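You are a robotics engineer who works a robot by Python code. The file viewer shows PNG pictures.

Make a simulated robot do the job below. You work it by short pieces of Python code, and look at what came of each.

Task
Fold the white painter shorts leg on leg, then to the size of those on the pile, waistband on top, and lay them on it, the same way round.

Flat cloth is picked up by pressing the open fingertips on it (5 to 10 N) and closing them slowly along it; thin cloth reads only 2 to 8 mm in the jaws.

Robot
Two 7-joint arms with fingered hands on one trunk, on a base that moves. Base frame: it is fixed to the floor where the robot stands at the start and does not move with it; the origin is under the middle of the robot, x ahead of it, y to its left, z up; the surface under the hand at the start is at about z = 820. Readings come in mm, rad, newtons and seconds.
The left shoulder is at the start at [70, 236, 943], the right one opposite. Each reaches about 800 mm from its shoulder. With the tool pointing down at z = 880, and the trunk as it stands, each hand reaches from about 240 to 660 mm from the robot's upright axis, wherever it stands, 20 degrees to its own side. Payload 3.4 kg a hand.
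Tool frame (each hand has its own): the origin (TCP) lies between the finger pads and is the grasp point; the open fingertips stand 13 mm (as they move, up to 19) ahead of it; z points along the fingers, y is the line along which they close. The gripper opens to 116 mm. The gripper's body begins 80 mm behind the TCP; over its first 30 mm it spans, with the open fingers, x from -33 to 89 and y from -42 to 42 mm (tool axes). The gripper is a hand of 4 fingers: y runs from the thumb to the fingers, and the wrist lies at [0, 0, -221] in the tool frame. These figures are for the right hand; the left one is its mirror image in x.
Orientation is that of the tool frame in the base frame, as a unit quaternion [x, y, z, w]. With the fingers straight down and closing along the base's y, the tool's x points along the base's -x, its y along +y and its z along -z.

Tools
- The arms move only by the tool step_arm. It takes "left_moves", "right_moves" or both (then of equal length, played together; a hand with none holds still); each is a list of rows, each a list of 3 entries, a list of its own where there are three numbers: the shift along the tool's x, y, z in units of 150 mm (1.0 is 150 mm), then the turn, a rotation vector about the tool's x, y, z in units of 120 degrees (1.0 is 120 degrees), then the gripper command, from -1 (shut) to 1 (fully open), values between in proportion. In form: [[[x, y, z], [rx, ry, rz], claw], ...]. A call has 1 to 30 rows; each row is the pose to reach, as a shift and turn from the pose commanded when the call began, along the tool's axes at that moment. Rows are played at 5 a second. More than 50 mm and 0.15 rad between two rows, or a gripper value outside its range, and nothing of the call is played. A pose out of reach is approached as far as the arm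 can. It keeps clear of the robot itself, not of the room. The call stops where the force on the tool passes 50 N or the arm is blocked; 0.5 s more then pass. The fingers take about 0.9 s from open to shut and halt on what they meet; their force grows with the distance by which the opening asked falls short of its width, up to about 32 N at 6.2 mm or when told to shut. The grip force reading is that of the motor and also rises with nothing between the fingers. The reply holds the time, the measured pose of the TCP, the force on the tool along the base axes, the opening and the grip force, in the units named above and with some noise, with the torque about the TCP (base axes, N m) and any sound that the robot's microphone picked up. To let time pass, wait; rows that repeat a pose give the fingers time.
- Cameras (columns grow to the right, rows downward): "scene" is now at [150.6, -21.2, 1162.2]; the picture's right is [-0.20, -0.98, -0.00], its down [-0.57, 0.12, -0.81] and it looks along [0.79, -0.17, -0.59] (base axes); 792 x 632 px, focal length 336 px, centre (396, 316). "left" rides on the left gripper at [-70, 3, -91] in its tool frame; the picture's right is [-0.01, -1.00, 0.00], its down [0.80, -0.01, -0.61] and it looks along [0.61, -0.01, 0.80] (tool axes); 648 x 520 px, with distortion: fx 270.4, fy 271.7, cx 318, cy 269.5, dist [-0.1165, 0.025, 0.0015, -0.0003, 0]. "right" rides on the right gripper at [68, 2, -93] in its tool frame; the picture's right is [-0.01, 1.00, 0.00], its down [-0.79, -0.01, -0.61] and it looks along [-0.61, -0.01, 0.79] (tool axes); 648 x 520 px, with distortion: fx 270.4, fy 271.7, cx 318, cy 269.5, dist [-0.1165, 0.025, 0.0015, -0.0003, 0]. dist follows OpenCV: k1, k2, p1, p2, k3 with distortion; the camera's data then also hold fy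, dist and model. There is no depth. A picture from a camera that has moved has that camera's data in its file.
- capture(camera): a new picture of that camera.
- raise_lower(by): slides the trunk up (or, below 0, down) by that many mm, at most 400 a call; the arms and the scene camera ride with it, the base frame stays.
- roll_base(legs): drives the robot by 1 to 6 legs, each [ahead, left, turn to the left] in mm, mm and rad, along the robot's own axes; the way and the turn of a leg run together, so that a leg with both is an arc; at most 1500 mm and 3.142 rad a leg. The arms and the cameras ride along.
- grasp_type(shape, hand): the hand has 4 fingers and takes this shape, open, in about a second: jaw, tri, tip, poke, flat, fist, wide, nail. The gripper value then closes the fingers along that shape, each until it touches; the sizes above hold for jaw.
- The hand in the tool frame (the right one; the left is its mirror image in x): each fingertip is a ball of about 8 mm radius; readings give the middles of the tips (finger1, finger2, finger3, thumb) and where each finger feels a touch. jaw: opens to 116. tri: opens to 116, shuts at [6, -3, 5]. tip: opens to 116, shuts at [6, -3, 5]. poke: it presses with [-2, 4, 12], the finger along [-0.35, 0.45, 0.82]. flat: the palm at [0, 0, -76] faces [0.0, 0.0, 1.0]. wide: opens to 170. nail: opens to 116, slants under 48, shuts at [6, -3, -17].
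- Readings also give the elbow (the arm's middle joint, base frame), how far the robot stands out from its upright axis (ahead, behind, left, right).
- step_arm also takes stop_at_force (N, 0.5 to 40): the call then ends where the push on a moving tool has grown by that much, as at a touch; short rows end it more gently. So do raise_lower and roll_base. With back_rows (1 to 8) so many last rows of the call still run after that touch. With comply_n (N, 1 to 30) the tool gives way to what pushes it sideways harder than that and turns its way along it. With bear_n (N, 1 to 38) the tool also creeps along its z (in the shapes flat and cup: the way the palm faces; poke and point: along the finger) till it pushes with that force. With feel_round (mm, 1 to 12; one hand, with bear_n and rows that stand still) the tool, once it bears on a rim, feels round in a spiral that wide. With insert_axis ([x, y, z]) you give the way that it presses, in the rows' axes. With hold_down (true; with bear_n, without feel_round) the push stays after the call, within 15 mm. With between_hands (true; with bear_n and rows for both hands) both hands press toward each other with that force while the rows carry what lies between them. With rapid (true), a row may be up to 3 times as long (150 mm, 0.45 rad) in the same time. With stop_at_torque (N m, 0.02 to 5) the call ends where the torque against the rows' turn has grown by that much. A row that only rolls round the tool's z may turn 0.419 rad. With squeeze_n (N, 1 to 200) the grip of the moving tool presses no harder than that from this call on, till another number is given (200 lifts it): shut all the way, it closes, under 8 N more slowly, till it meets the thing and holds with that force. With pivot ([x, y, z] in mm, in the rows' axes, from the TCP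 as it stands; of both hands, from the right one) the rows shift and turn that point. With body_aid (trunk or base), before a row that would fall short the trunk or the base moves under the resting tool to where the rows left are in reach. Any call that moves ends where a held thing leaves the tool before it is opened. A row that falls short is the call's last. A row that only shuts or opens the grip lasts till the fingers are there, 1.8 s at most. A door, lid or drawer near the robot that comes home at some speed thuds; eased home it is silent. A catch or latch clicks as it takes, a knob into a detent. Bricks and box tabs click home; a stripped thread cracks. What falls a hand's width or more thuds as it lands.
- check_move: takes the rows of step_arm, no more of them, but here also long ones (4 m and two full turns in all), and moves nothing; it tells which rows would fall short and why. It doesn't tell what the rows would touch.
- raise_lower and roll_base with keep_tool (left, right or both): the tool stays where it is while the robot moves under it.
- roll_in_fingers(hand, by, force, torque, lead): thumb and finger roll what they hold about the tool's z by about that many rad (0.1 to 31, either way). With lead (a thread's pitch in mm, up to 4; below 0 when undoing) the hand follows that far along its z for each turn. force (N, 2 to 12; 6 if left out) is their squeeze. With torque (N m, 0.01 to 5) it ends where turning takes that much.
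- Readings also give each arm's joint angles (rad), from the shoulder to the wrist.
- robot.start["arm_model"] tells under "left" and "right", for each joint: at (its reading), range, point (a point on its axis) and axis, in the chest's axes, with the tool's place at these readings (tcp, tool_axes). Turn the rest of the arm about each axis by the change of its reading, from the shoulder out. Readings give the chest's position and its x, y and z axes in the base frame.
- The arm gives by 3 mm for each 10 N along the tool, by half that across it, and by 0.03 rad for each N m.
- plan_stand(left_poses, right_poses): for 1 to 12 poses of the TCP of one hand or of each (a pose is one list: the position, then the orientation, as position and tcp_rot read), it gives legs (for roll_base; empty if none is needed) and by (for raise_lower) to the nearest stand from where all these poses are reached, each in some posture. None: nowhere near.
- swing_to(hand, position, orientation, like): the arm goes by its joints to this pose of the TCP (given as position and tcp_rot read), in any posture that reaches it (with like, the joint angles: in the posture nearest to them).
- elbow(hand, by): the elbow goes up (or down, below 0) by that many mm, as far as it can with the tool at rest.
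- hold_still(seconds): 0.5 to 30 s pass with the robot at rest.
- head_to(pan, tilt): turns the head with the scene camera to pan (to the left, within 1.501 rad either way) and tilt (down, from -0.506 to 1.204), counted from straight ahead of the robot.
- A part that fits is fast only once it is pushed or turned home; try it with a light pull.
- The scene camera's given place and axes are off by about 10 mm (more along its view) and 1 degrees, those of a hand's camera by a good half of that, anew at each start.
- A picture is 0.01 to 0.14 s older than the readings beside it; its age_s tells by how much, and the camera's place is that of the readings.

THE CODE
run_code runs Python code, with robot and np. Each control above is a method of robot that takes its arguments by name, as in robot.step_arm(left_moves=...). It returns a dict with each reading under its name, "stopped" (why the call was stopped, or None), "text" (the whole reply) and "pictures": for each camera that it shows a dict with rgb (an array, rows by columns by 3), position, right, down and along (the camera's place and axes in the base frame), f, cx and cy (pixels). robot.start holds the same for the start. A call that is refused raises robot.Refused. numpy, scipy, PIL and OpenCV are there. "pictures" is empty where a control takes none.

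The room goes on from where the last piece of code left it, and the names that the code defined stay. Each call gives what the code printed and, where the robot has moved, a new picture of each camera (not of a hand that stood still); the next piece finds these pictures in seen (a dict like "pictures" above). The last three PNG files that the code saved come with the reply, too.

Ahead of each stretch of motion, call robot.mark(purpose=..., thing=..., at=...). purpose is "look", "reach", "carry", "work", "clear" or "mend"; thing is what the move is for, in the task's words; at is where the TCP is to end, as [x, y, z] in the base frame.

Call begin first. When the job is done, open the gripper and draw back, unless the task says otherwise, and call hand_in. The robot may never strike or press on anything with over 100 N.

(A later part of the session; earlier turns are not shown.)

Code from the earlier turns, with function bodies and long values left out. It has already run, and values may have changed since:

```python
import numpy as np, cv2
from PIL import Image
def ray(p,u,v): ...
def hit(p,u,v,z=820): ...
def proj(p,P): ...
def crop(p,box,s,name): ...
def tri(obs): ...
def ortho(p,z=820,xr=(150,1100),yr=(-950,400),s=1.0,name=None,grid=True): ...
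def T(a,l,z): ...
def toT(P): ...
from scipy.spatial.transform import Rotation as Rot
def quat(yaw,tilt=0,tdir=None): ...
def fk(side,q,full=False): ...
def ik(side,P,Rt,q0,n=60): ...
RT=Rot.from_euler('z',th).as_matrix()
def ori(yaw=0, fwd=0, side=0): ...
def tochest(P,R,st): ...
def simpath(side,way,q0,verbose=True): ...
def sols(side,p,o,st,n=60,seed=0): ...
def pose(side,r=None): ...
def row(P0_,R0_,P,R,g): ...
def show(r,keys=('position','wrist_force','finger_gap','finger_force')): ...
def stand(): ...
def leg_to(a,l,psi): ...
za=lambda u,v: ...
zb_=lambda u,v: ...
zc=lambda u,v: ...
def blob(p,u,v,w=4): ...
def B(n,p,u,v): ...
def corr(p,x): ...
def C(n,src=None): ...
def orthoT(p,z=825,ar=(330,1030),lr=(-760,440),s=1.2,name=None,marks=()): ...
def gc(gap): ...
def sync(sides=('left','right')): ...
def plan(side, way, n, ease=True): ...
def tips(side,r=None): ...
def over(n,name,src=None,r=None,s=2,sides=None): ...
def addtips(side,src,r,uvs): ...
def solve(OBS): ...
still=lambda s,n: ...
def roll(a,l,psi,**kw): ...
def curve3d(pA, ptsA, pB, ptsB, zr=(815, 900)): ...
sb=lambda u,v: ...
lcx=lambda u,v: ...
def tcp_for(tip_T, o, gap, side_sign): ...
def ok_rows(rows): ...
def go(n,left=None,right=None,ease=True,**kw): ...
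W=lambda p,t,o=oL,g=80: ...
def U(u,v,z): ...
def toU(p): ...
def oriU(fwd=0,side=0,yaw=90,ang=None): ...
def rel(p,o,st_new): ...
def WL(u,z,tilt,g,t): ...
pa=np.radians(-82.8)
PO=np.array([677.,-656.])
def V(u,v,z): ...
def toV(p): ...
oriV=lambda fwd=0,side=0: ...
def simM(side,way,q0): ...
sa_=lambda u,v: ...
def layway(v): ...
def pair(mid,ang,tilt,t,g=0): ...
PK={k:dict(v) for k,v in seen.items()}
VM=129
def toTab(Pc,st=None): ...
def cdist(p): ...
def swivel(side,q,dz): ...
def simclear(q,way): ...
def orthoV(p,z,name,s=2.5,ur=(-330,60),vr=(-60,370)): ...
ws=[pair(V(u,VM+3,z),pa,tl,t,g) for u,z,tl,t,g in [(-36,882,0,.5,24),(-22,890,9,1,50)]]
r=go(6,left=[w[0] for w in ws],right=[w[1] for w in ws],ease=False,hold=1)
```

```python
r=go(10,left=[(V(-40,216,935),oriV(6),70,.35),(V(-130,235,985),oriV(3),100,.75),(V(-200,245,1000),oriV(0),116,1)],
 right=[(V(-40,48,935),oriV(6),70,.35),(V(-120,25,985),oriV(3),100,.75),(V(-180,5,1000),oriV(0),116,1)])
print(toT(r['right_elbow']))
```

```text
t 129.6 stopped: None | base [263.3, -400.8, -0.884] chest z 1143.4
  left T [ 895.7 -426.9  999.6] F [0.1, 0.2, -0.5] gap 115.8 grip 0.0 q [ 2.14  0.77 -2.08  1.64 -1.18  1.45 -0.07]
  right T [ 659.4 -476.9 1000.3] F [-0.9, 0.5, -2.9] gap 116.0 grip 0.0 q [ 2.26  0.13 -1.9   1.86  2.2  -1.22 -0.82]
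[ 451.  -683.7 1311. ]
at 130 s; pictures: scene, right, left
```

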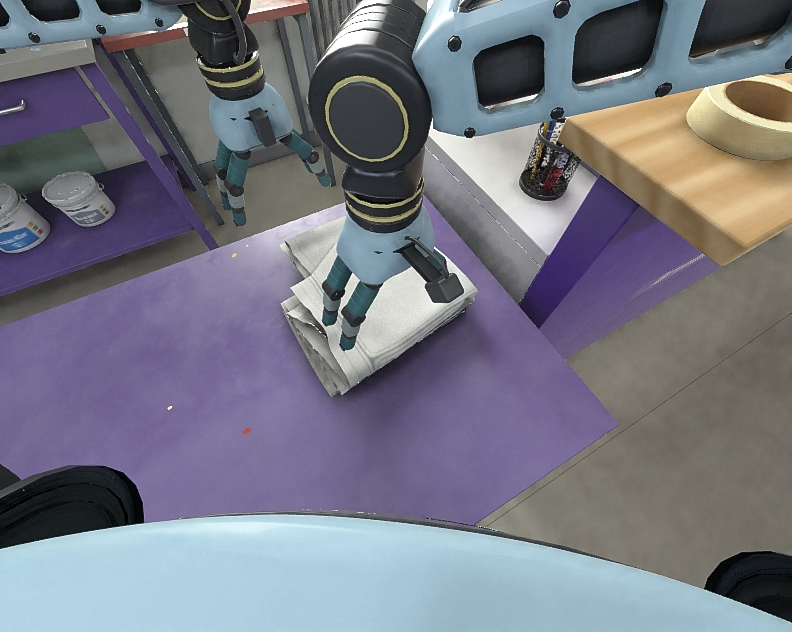

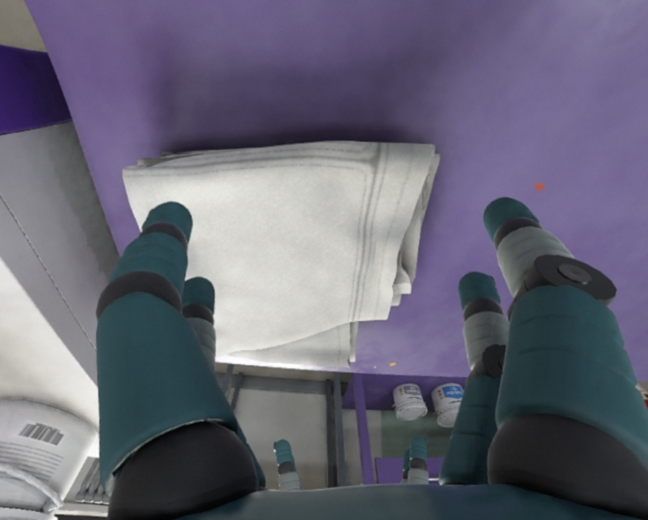

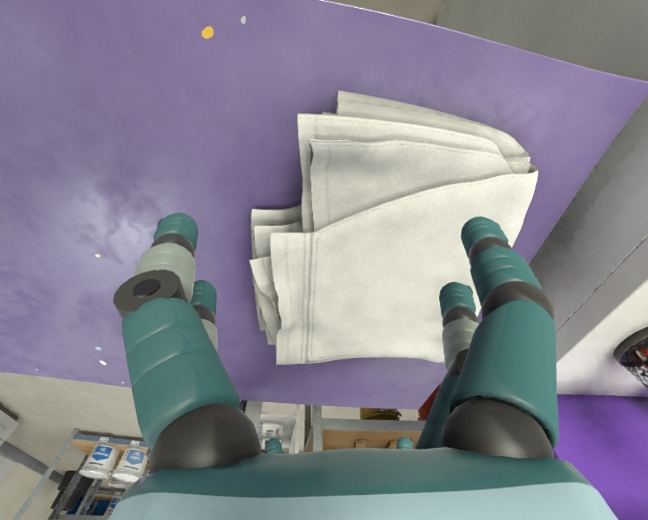

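```python
PN={k:dict(v) for k,v in seen.items()}
crop(seen['left'],(230,80,560,380),4,'a.png')
crop(seen['right'],(110,125,460,380),4,'b.png')
crop(seen['scene'],(265,225,405,405),7,'c.png')
def m(n,*o):
    X,e=tri([(C(c),u,v) for c,u,v in o]);print(n,toV(toT(X)),e)
m('band top outer',('scene',290,287),('right',388,319),('left',271,233.5))
m('band low outer',('scene',285,314),('right',411,292),('left',249.5,260))
m('band inner',('right',435,145),('left',276,364))
m('fold inner',('scene',477,292),('right',122.5,170))
m('fold outer',('right',213,360),('left',537,171))
m('hem outer leg',('scene',279,246),('right',355,361),('left',298,114))
m('hem inner leg',('scene',284,241),('right',349,366),('left',310,140))
```

```text
band top outer [-250.4  189.   864.5] [array([-0.9,  1. ]), array([-3. ,  0.7]), array([-1.7,  0.9])]
band low outer [-277.5  152.8  856.1] [array([0.8, 0.3]), array([-0.3,  0.7]), array([-1.2, -0.1])]
band inner [-260.2  -14.5  873.2] [array([-1.7, -0. ]), array([-0.8,  0.3])]
fold inner [-13.4  -4.2 879.2] [array([-0. , -0.3]), array([ 0.2, -0.5])]
fold outer [-17.1 263.1 873.4] [array([-1.6,  1.1]), array([-3.2, -0.6])]
hem outer leg [-221.5  293.4  852.3] [array([-0.3,  0. ]), array([-0.6, -0. ]), array([-0.6,  0.3])]
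hem inner leg [-211.3  277.7  872. ] [array([0.7, 0.4]), array([0.3, 0.7]), array([-0.4, -0.6])]
at 130 s; pictures: a.png, b.png, c.png
```

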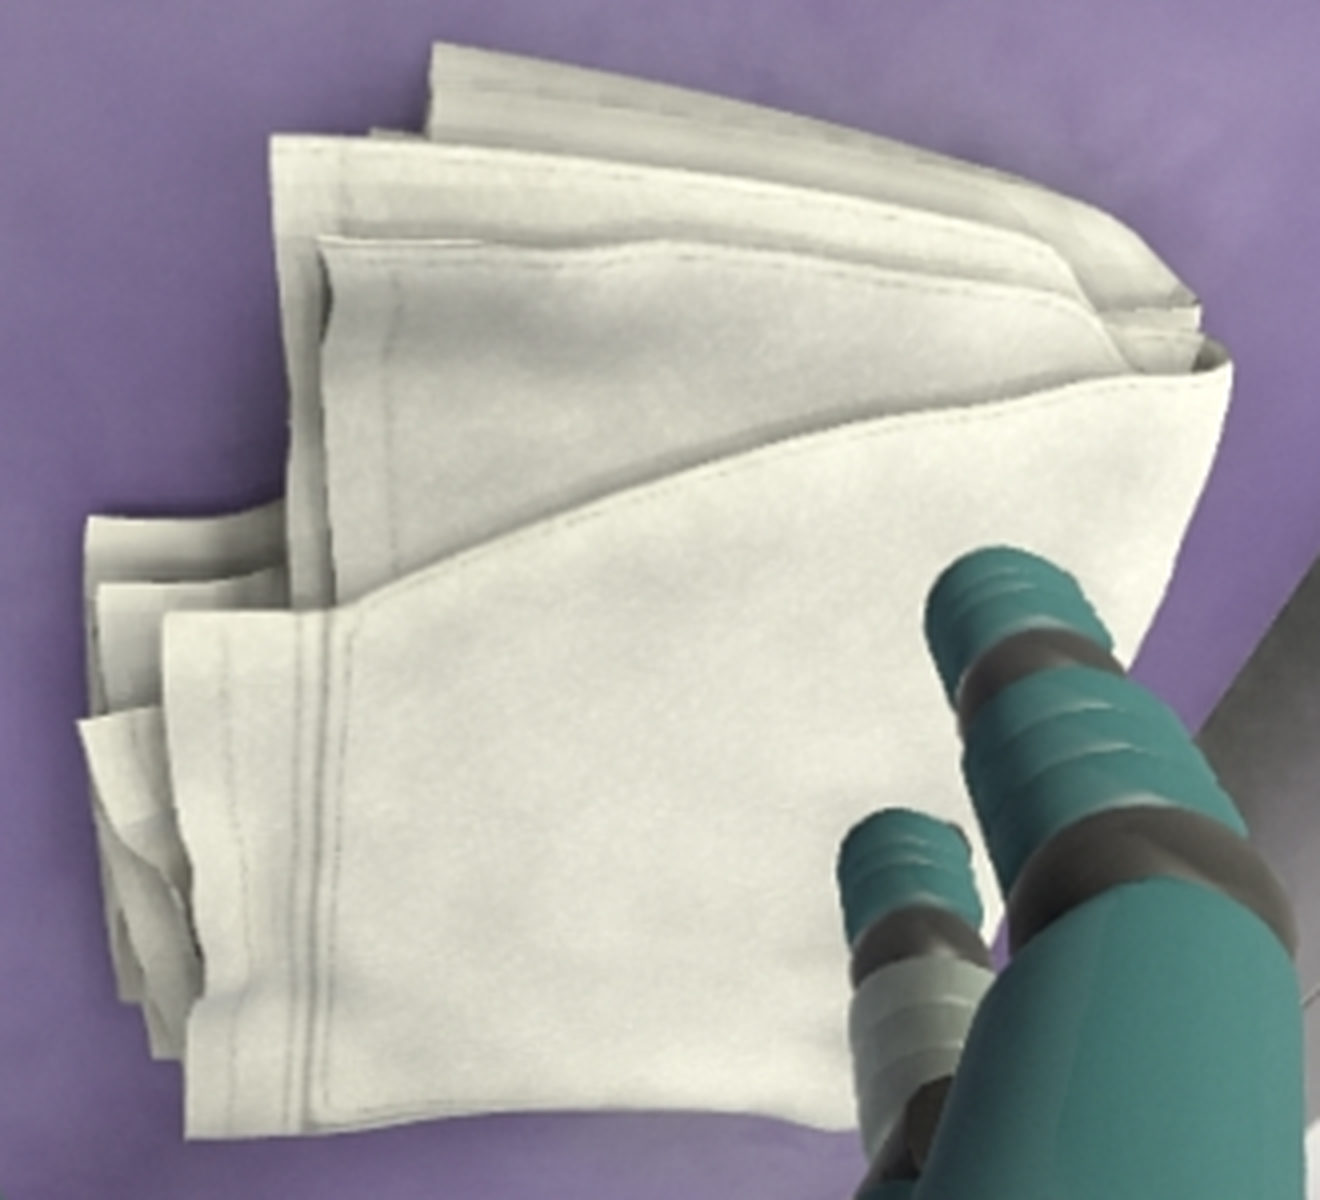

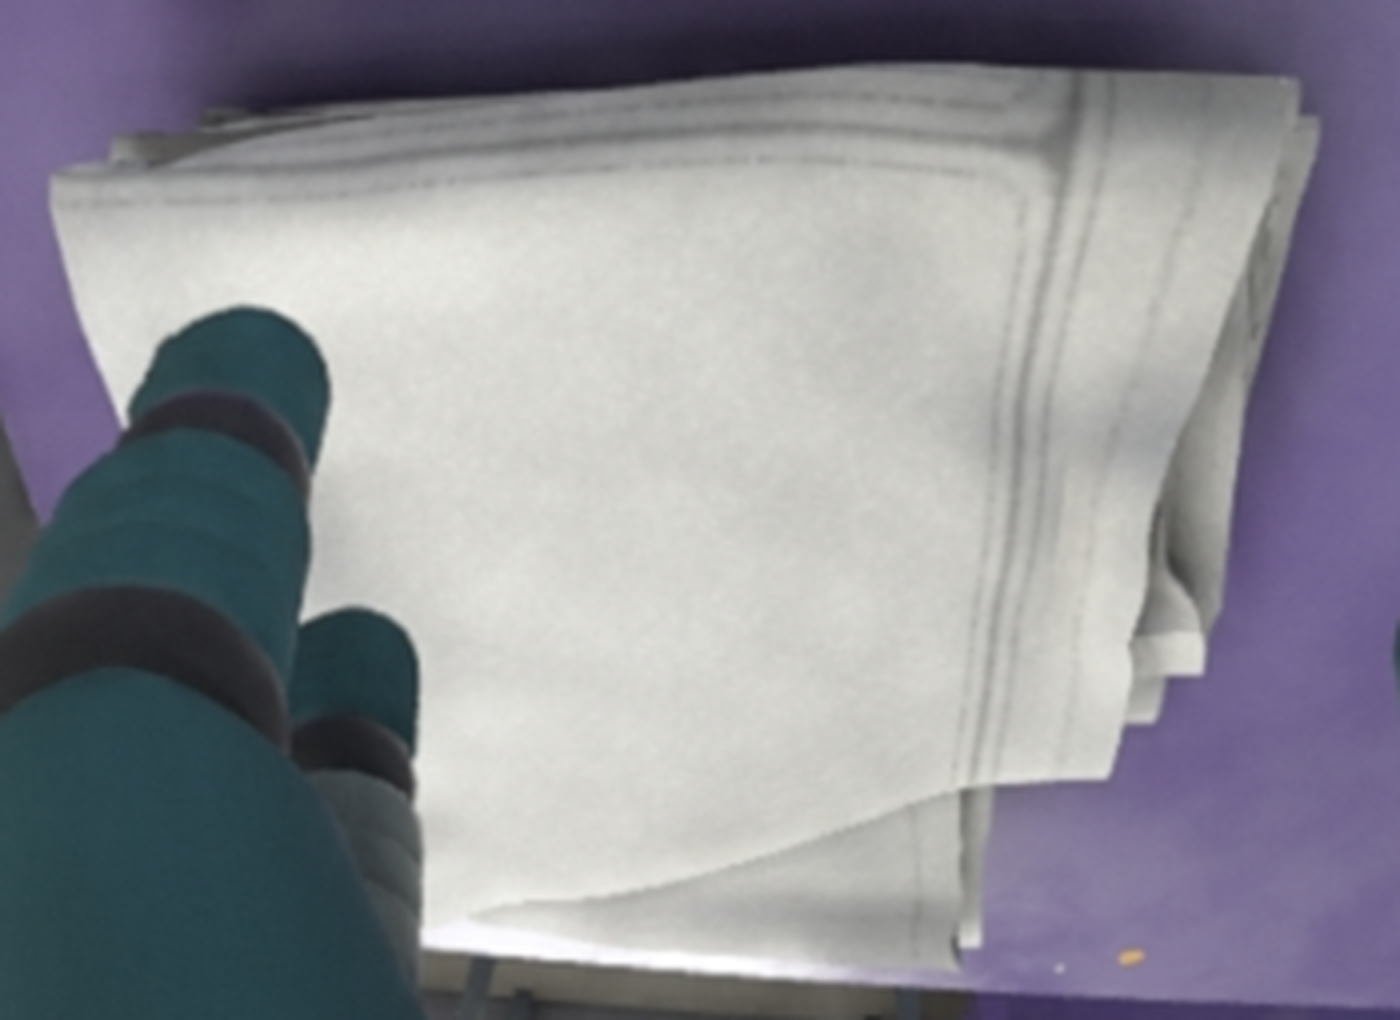

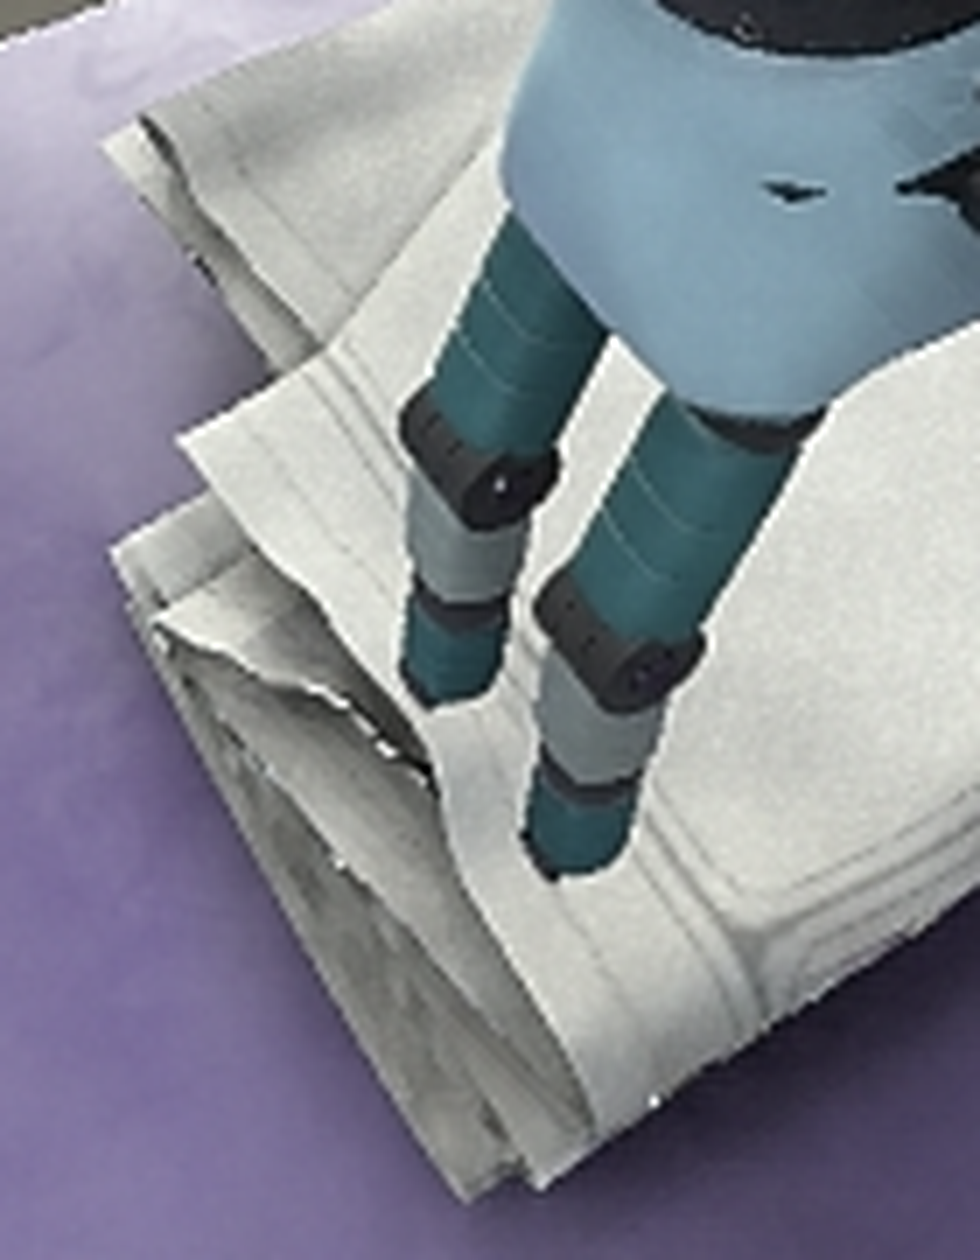

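```python
edgeSc=[(265+u/7-.43,225+v/7-.43) for u,v in [(178,438),(240,520),(300,585),(370,665),(432,750),(445,830),(480,910),(545,1010),(595,1130)]]
for p,d in curve3d(C('right'),[(110+u/4-.38,125+v/4-.38) for u,v in [(1115,740),(1132,650),(1148,560),(1165,470),(1200,370),(1240,260),(1280,160)]],C('scene'),edgeSc,zr=(840,910)):print(toV(p),d)
a=PK['scene']['rgb'];b=seen['scene']['rgb']
Image.fromarray(np.hstack([cv2.resize(x[280:410,290:490],None,fx=4,fy=4,interpolation=cv2.INTER_CUBIC) for x in (a,b)])).save('a.png')
orthoV(C('left'),862,'b.png');orthoV(C('right'),865,'c.png')
```

```text
[-249.1  162.7  873. ] 0.1
[-246.3  122.7  880. ] 0.0
[-244.3   90.7  884.5] 0.0
[-245.9   69.1  879.5] 0.1
[-252.8   48.4  870.5] 0.1
[-254.5   20.2  877. ] 0.1
[-257.1   -1.6  881. ] 0.1
at 130 s; pictures: a.png, b.png, c.png
```

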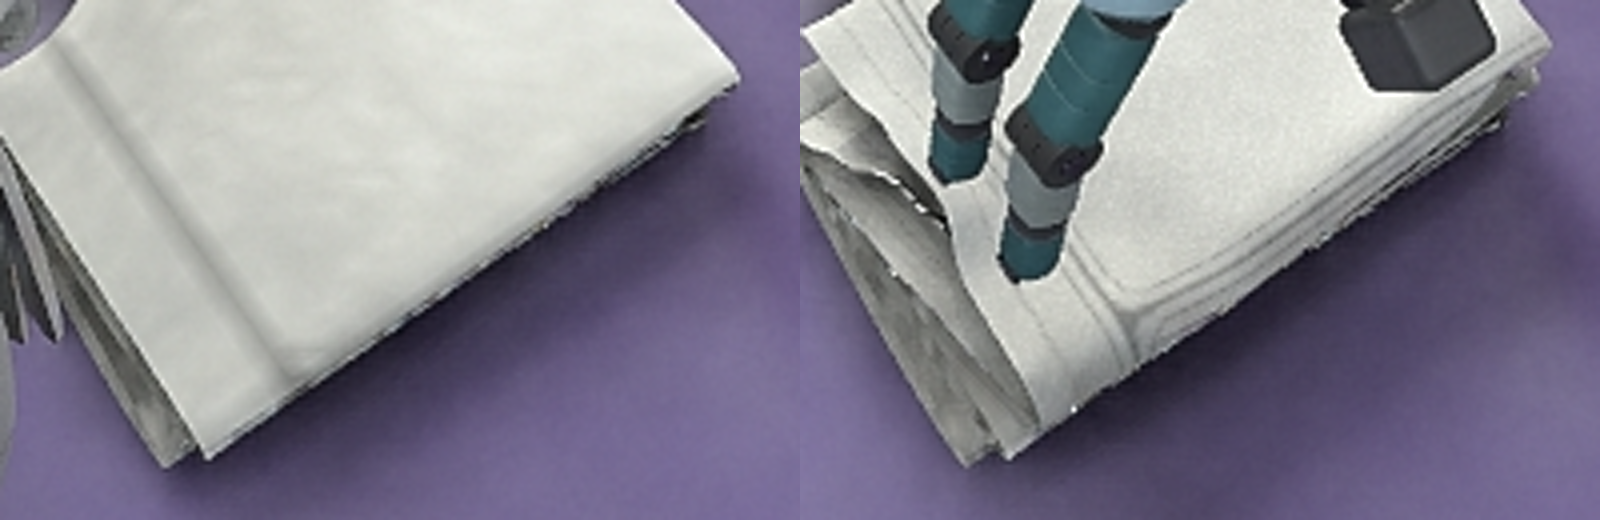

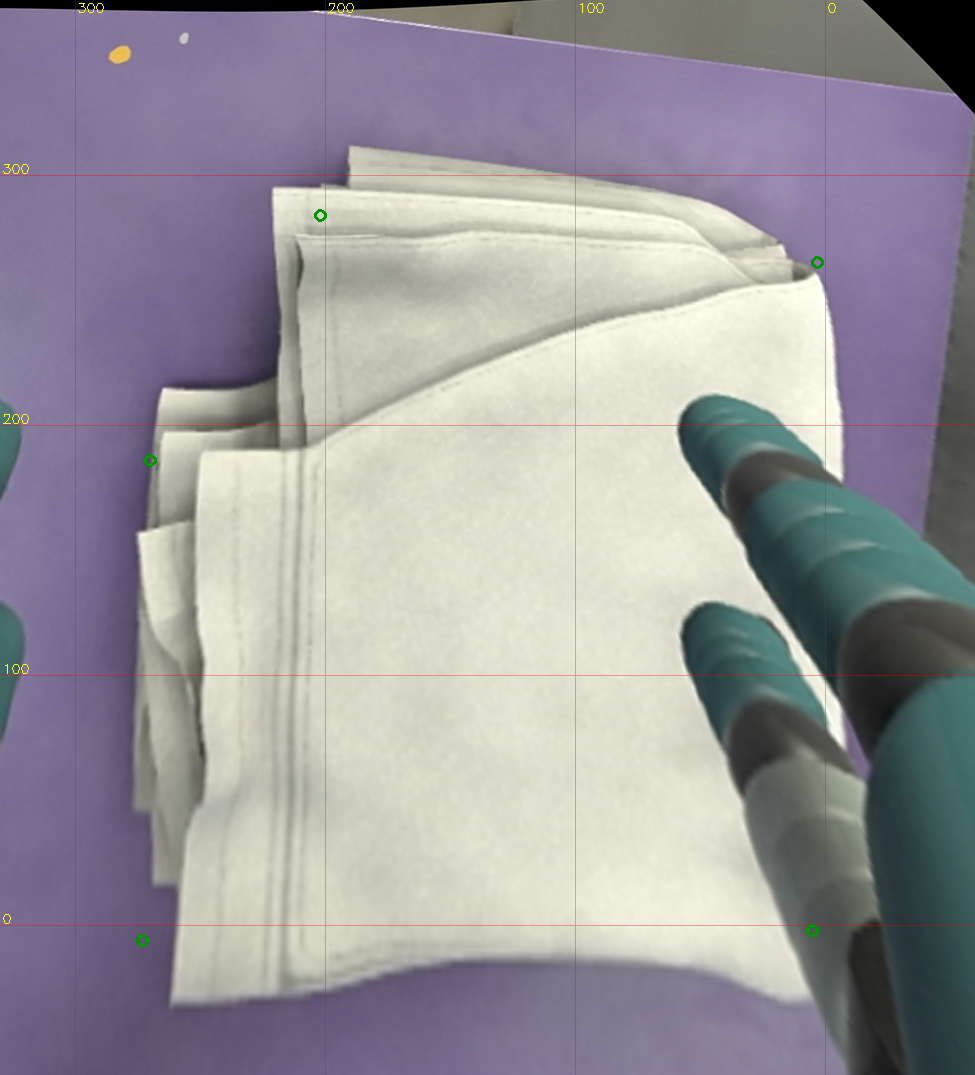

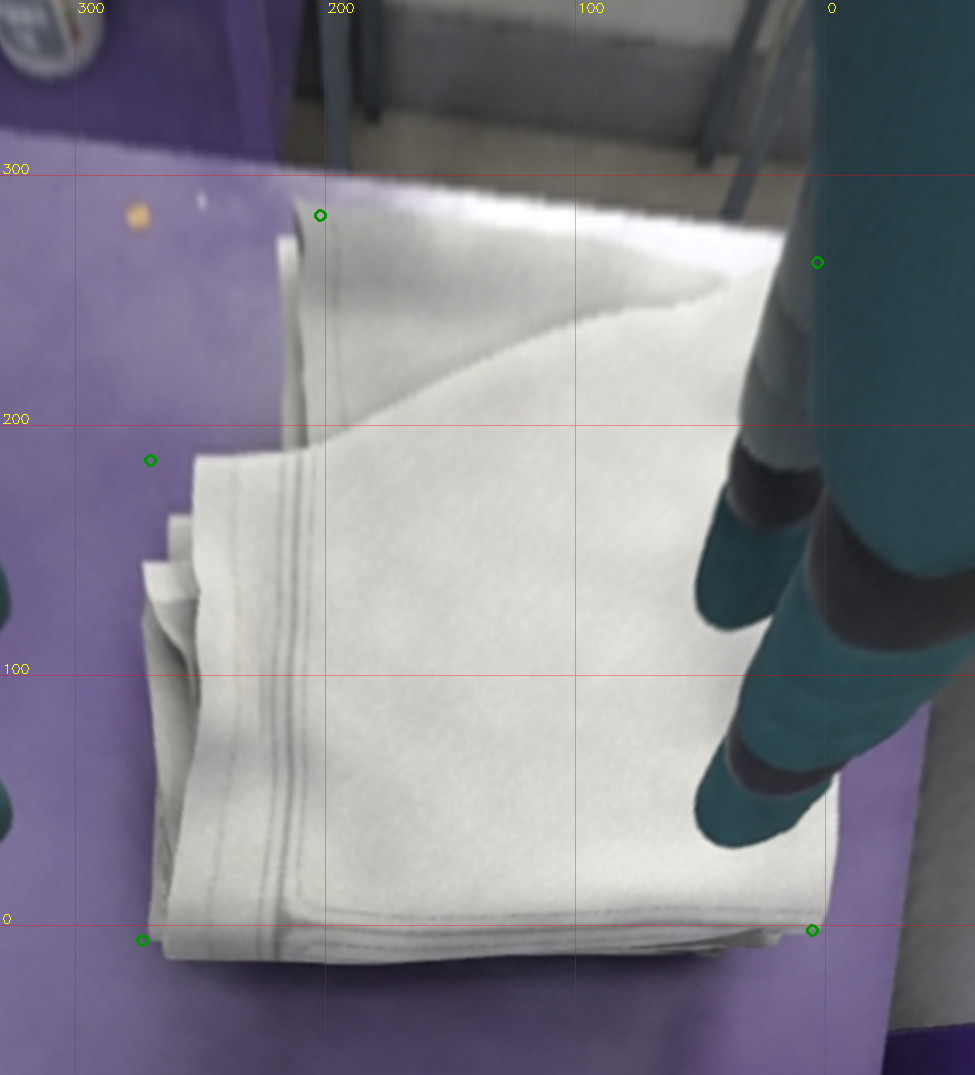

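```python
robot.mark(purpose='clear',thing='pile of white painter shorts',at=list(T(*V(-300,-90,1050))))
r=go(8,left=[(V(-400,240,1050),oriV(0),116)],right=[(V(-290,-120,1050),oriV(-5),116)])
if r:
    print(toT(r['right_elbow']))
    p=robot.capture(camera='scene')['pictures']['scene'];crop(p,(260,180,500,410),5,'a.png')
```

```text
NOT PLAYED right hand would fall short: row 7, 8 (row 7: the arm would meet the robot's body; short by 18.0 mm and 0.017 rad; the last pose is in reach with the trunk moved by 200.0 mm; with body_aid the robot looks for a place from which the rows are in reach)
left fingertips at the last pose, as now bent (base frame): [[803.0, -385.0, 1045.0], [765.0, -380.0, 1045.0], [747.0, -510.0, 1045.0], [785.0, -516.0, 1045.0]]
right fingertips at the last pose, as now bent (base frame): [[393.0, -439.0, 1050.0], [430.0, -444.0, 1050.0], [412.0, -574.0, 1039.0], [374.0, -569.0, 1039.0]]
at 130 s; pictures: scene
```

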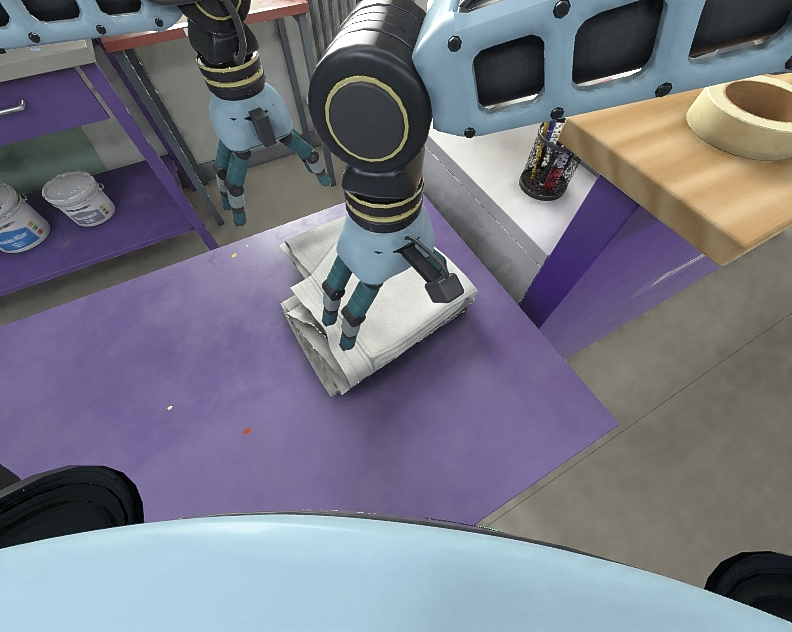

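```python
r=go(7,left=[(V(-330,245,1060),oriV(0),116)],right=[(V(-170,5,1100),oriV(0),116)])
if r:
    print(toT(r['right_elbow']))
    p=robot.capture(camera='scene')['pictures']['scene'];crop(p,(260,180,500,410),5,'a.png')
```

```text
t 131.5 stopped: None | base [263.3, -400.8, -0.884] chest z 1142.3
  left T [ 879.1 -297.3 1059.7] F [-0.5, -0.3, -0.6] gap 115.8 grip 0.1 q [ 2.42  1.21 -2.1   1.93 -1.21  1.73 -0.15]
  right T [ 660.5 -486.  1100.4] F [-0.8, 1.0, -2.9] gap 116.0 grip 0.1 q [ 2.37  0.19 -1.77  1.7   2.34 -1.46 -0.93]
[ 423.8 -682.8 1334. ]
at 131 s; pictures: scene, right, left, a.png
```

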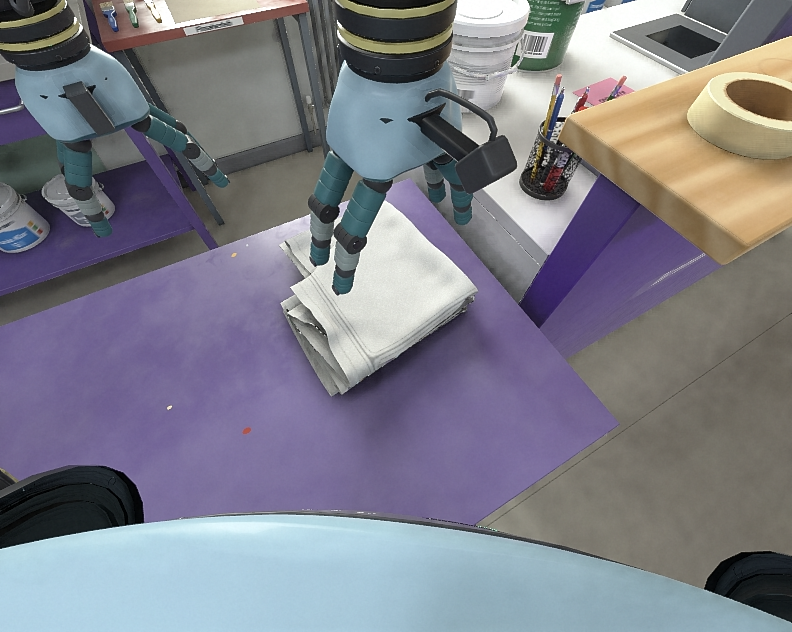

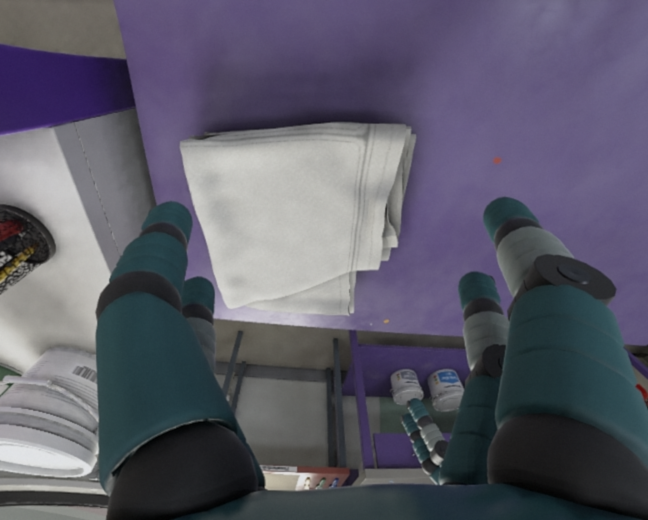

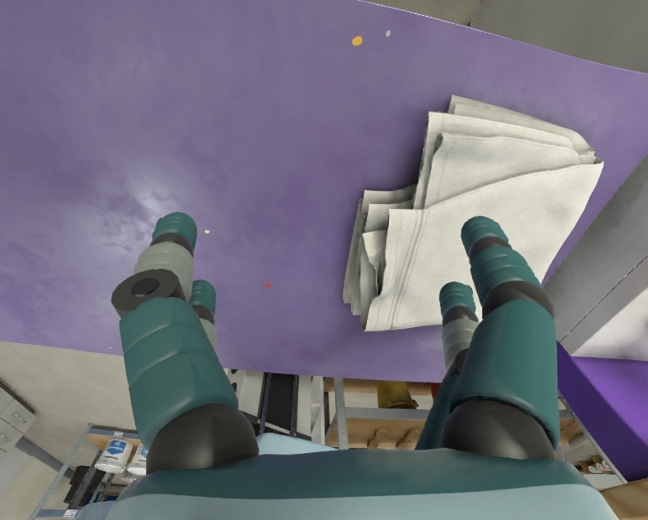

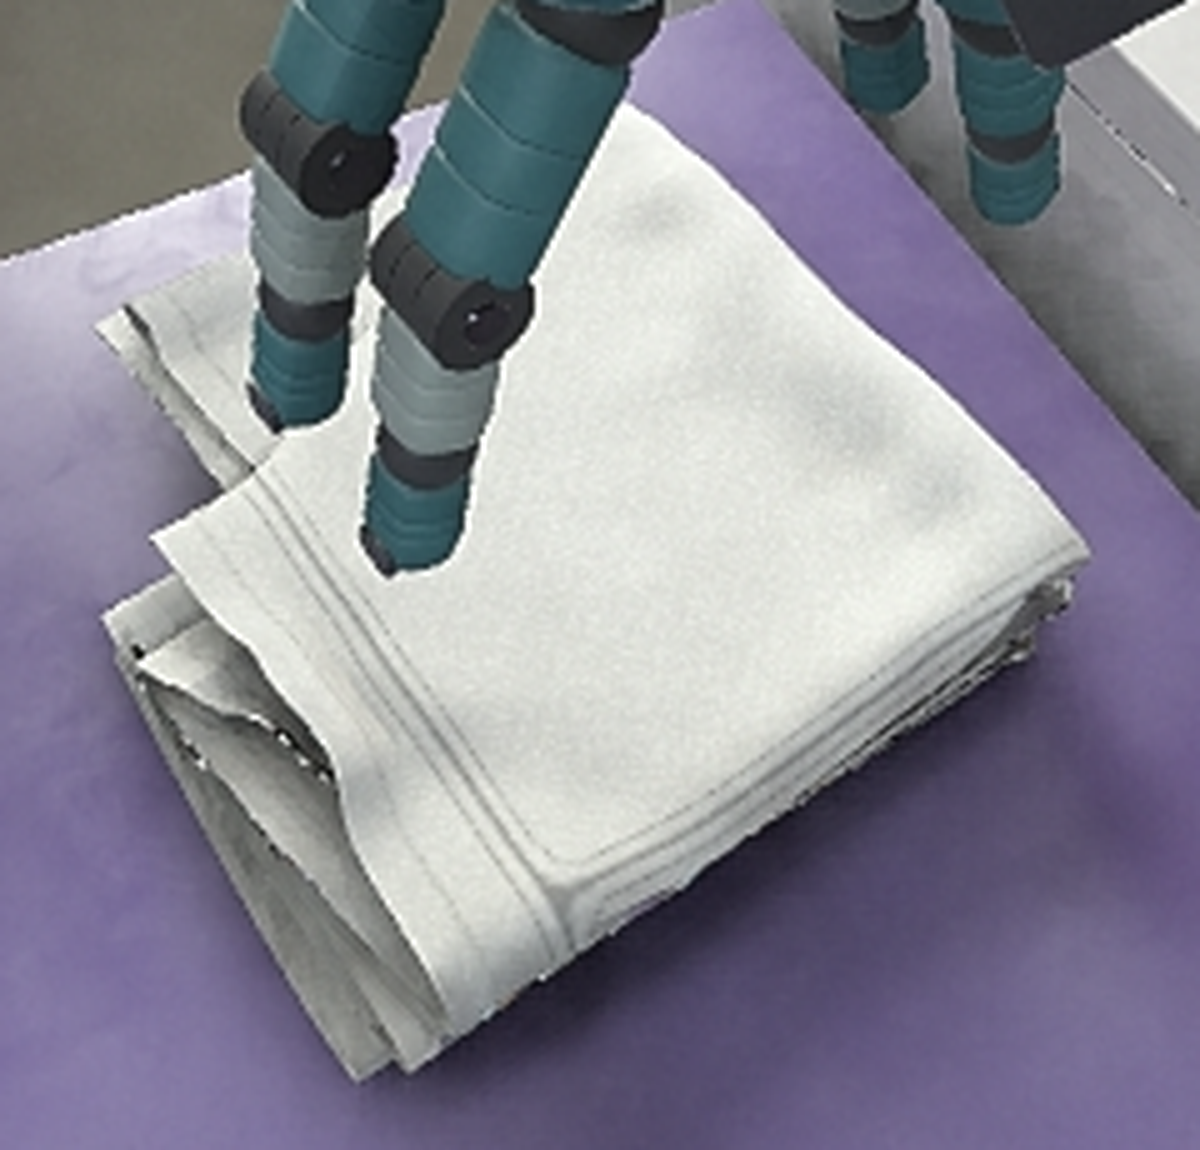

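Request:
hand_in()

```text
Handed in.
```

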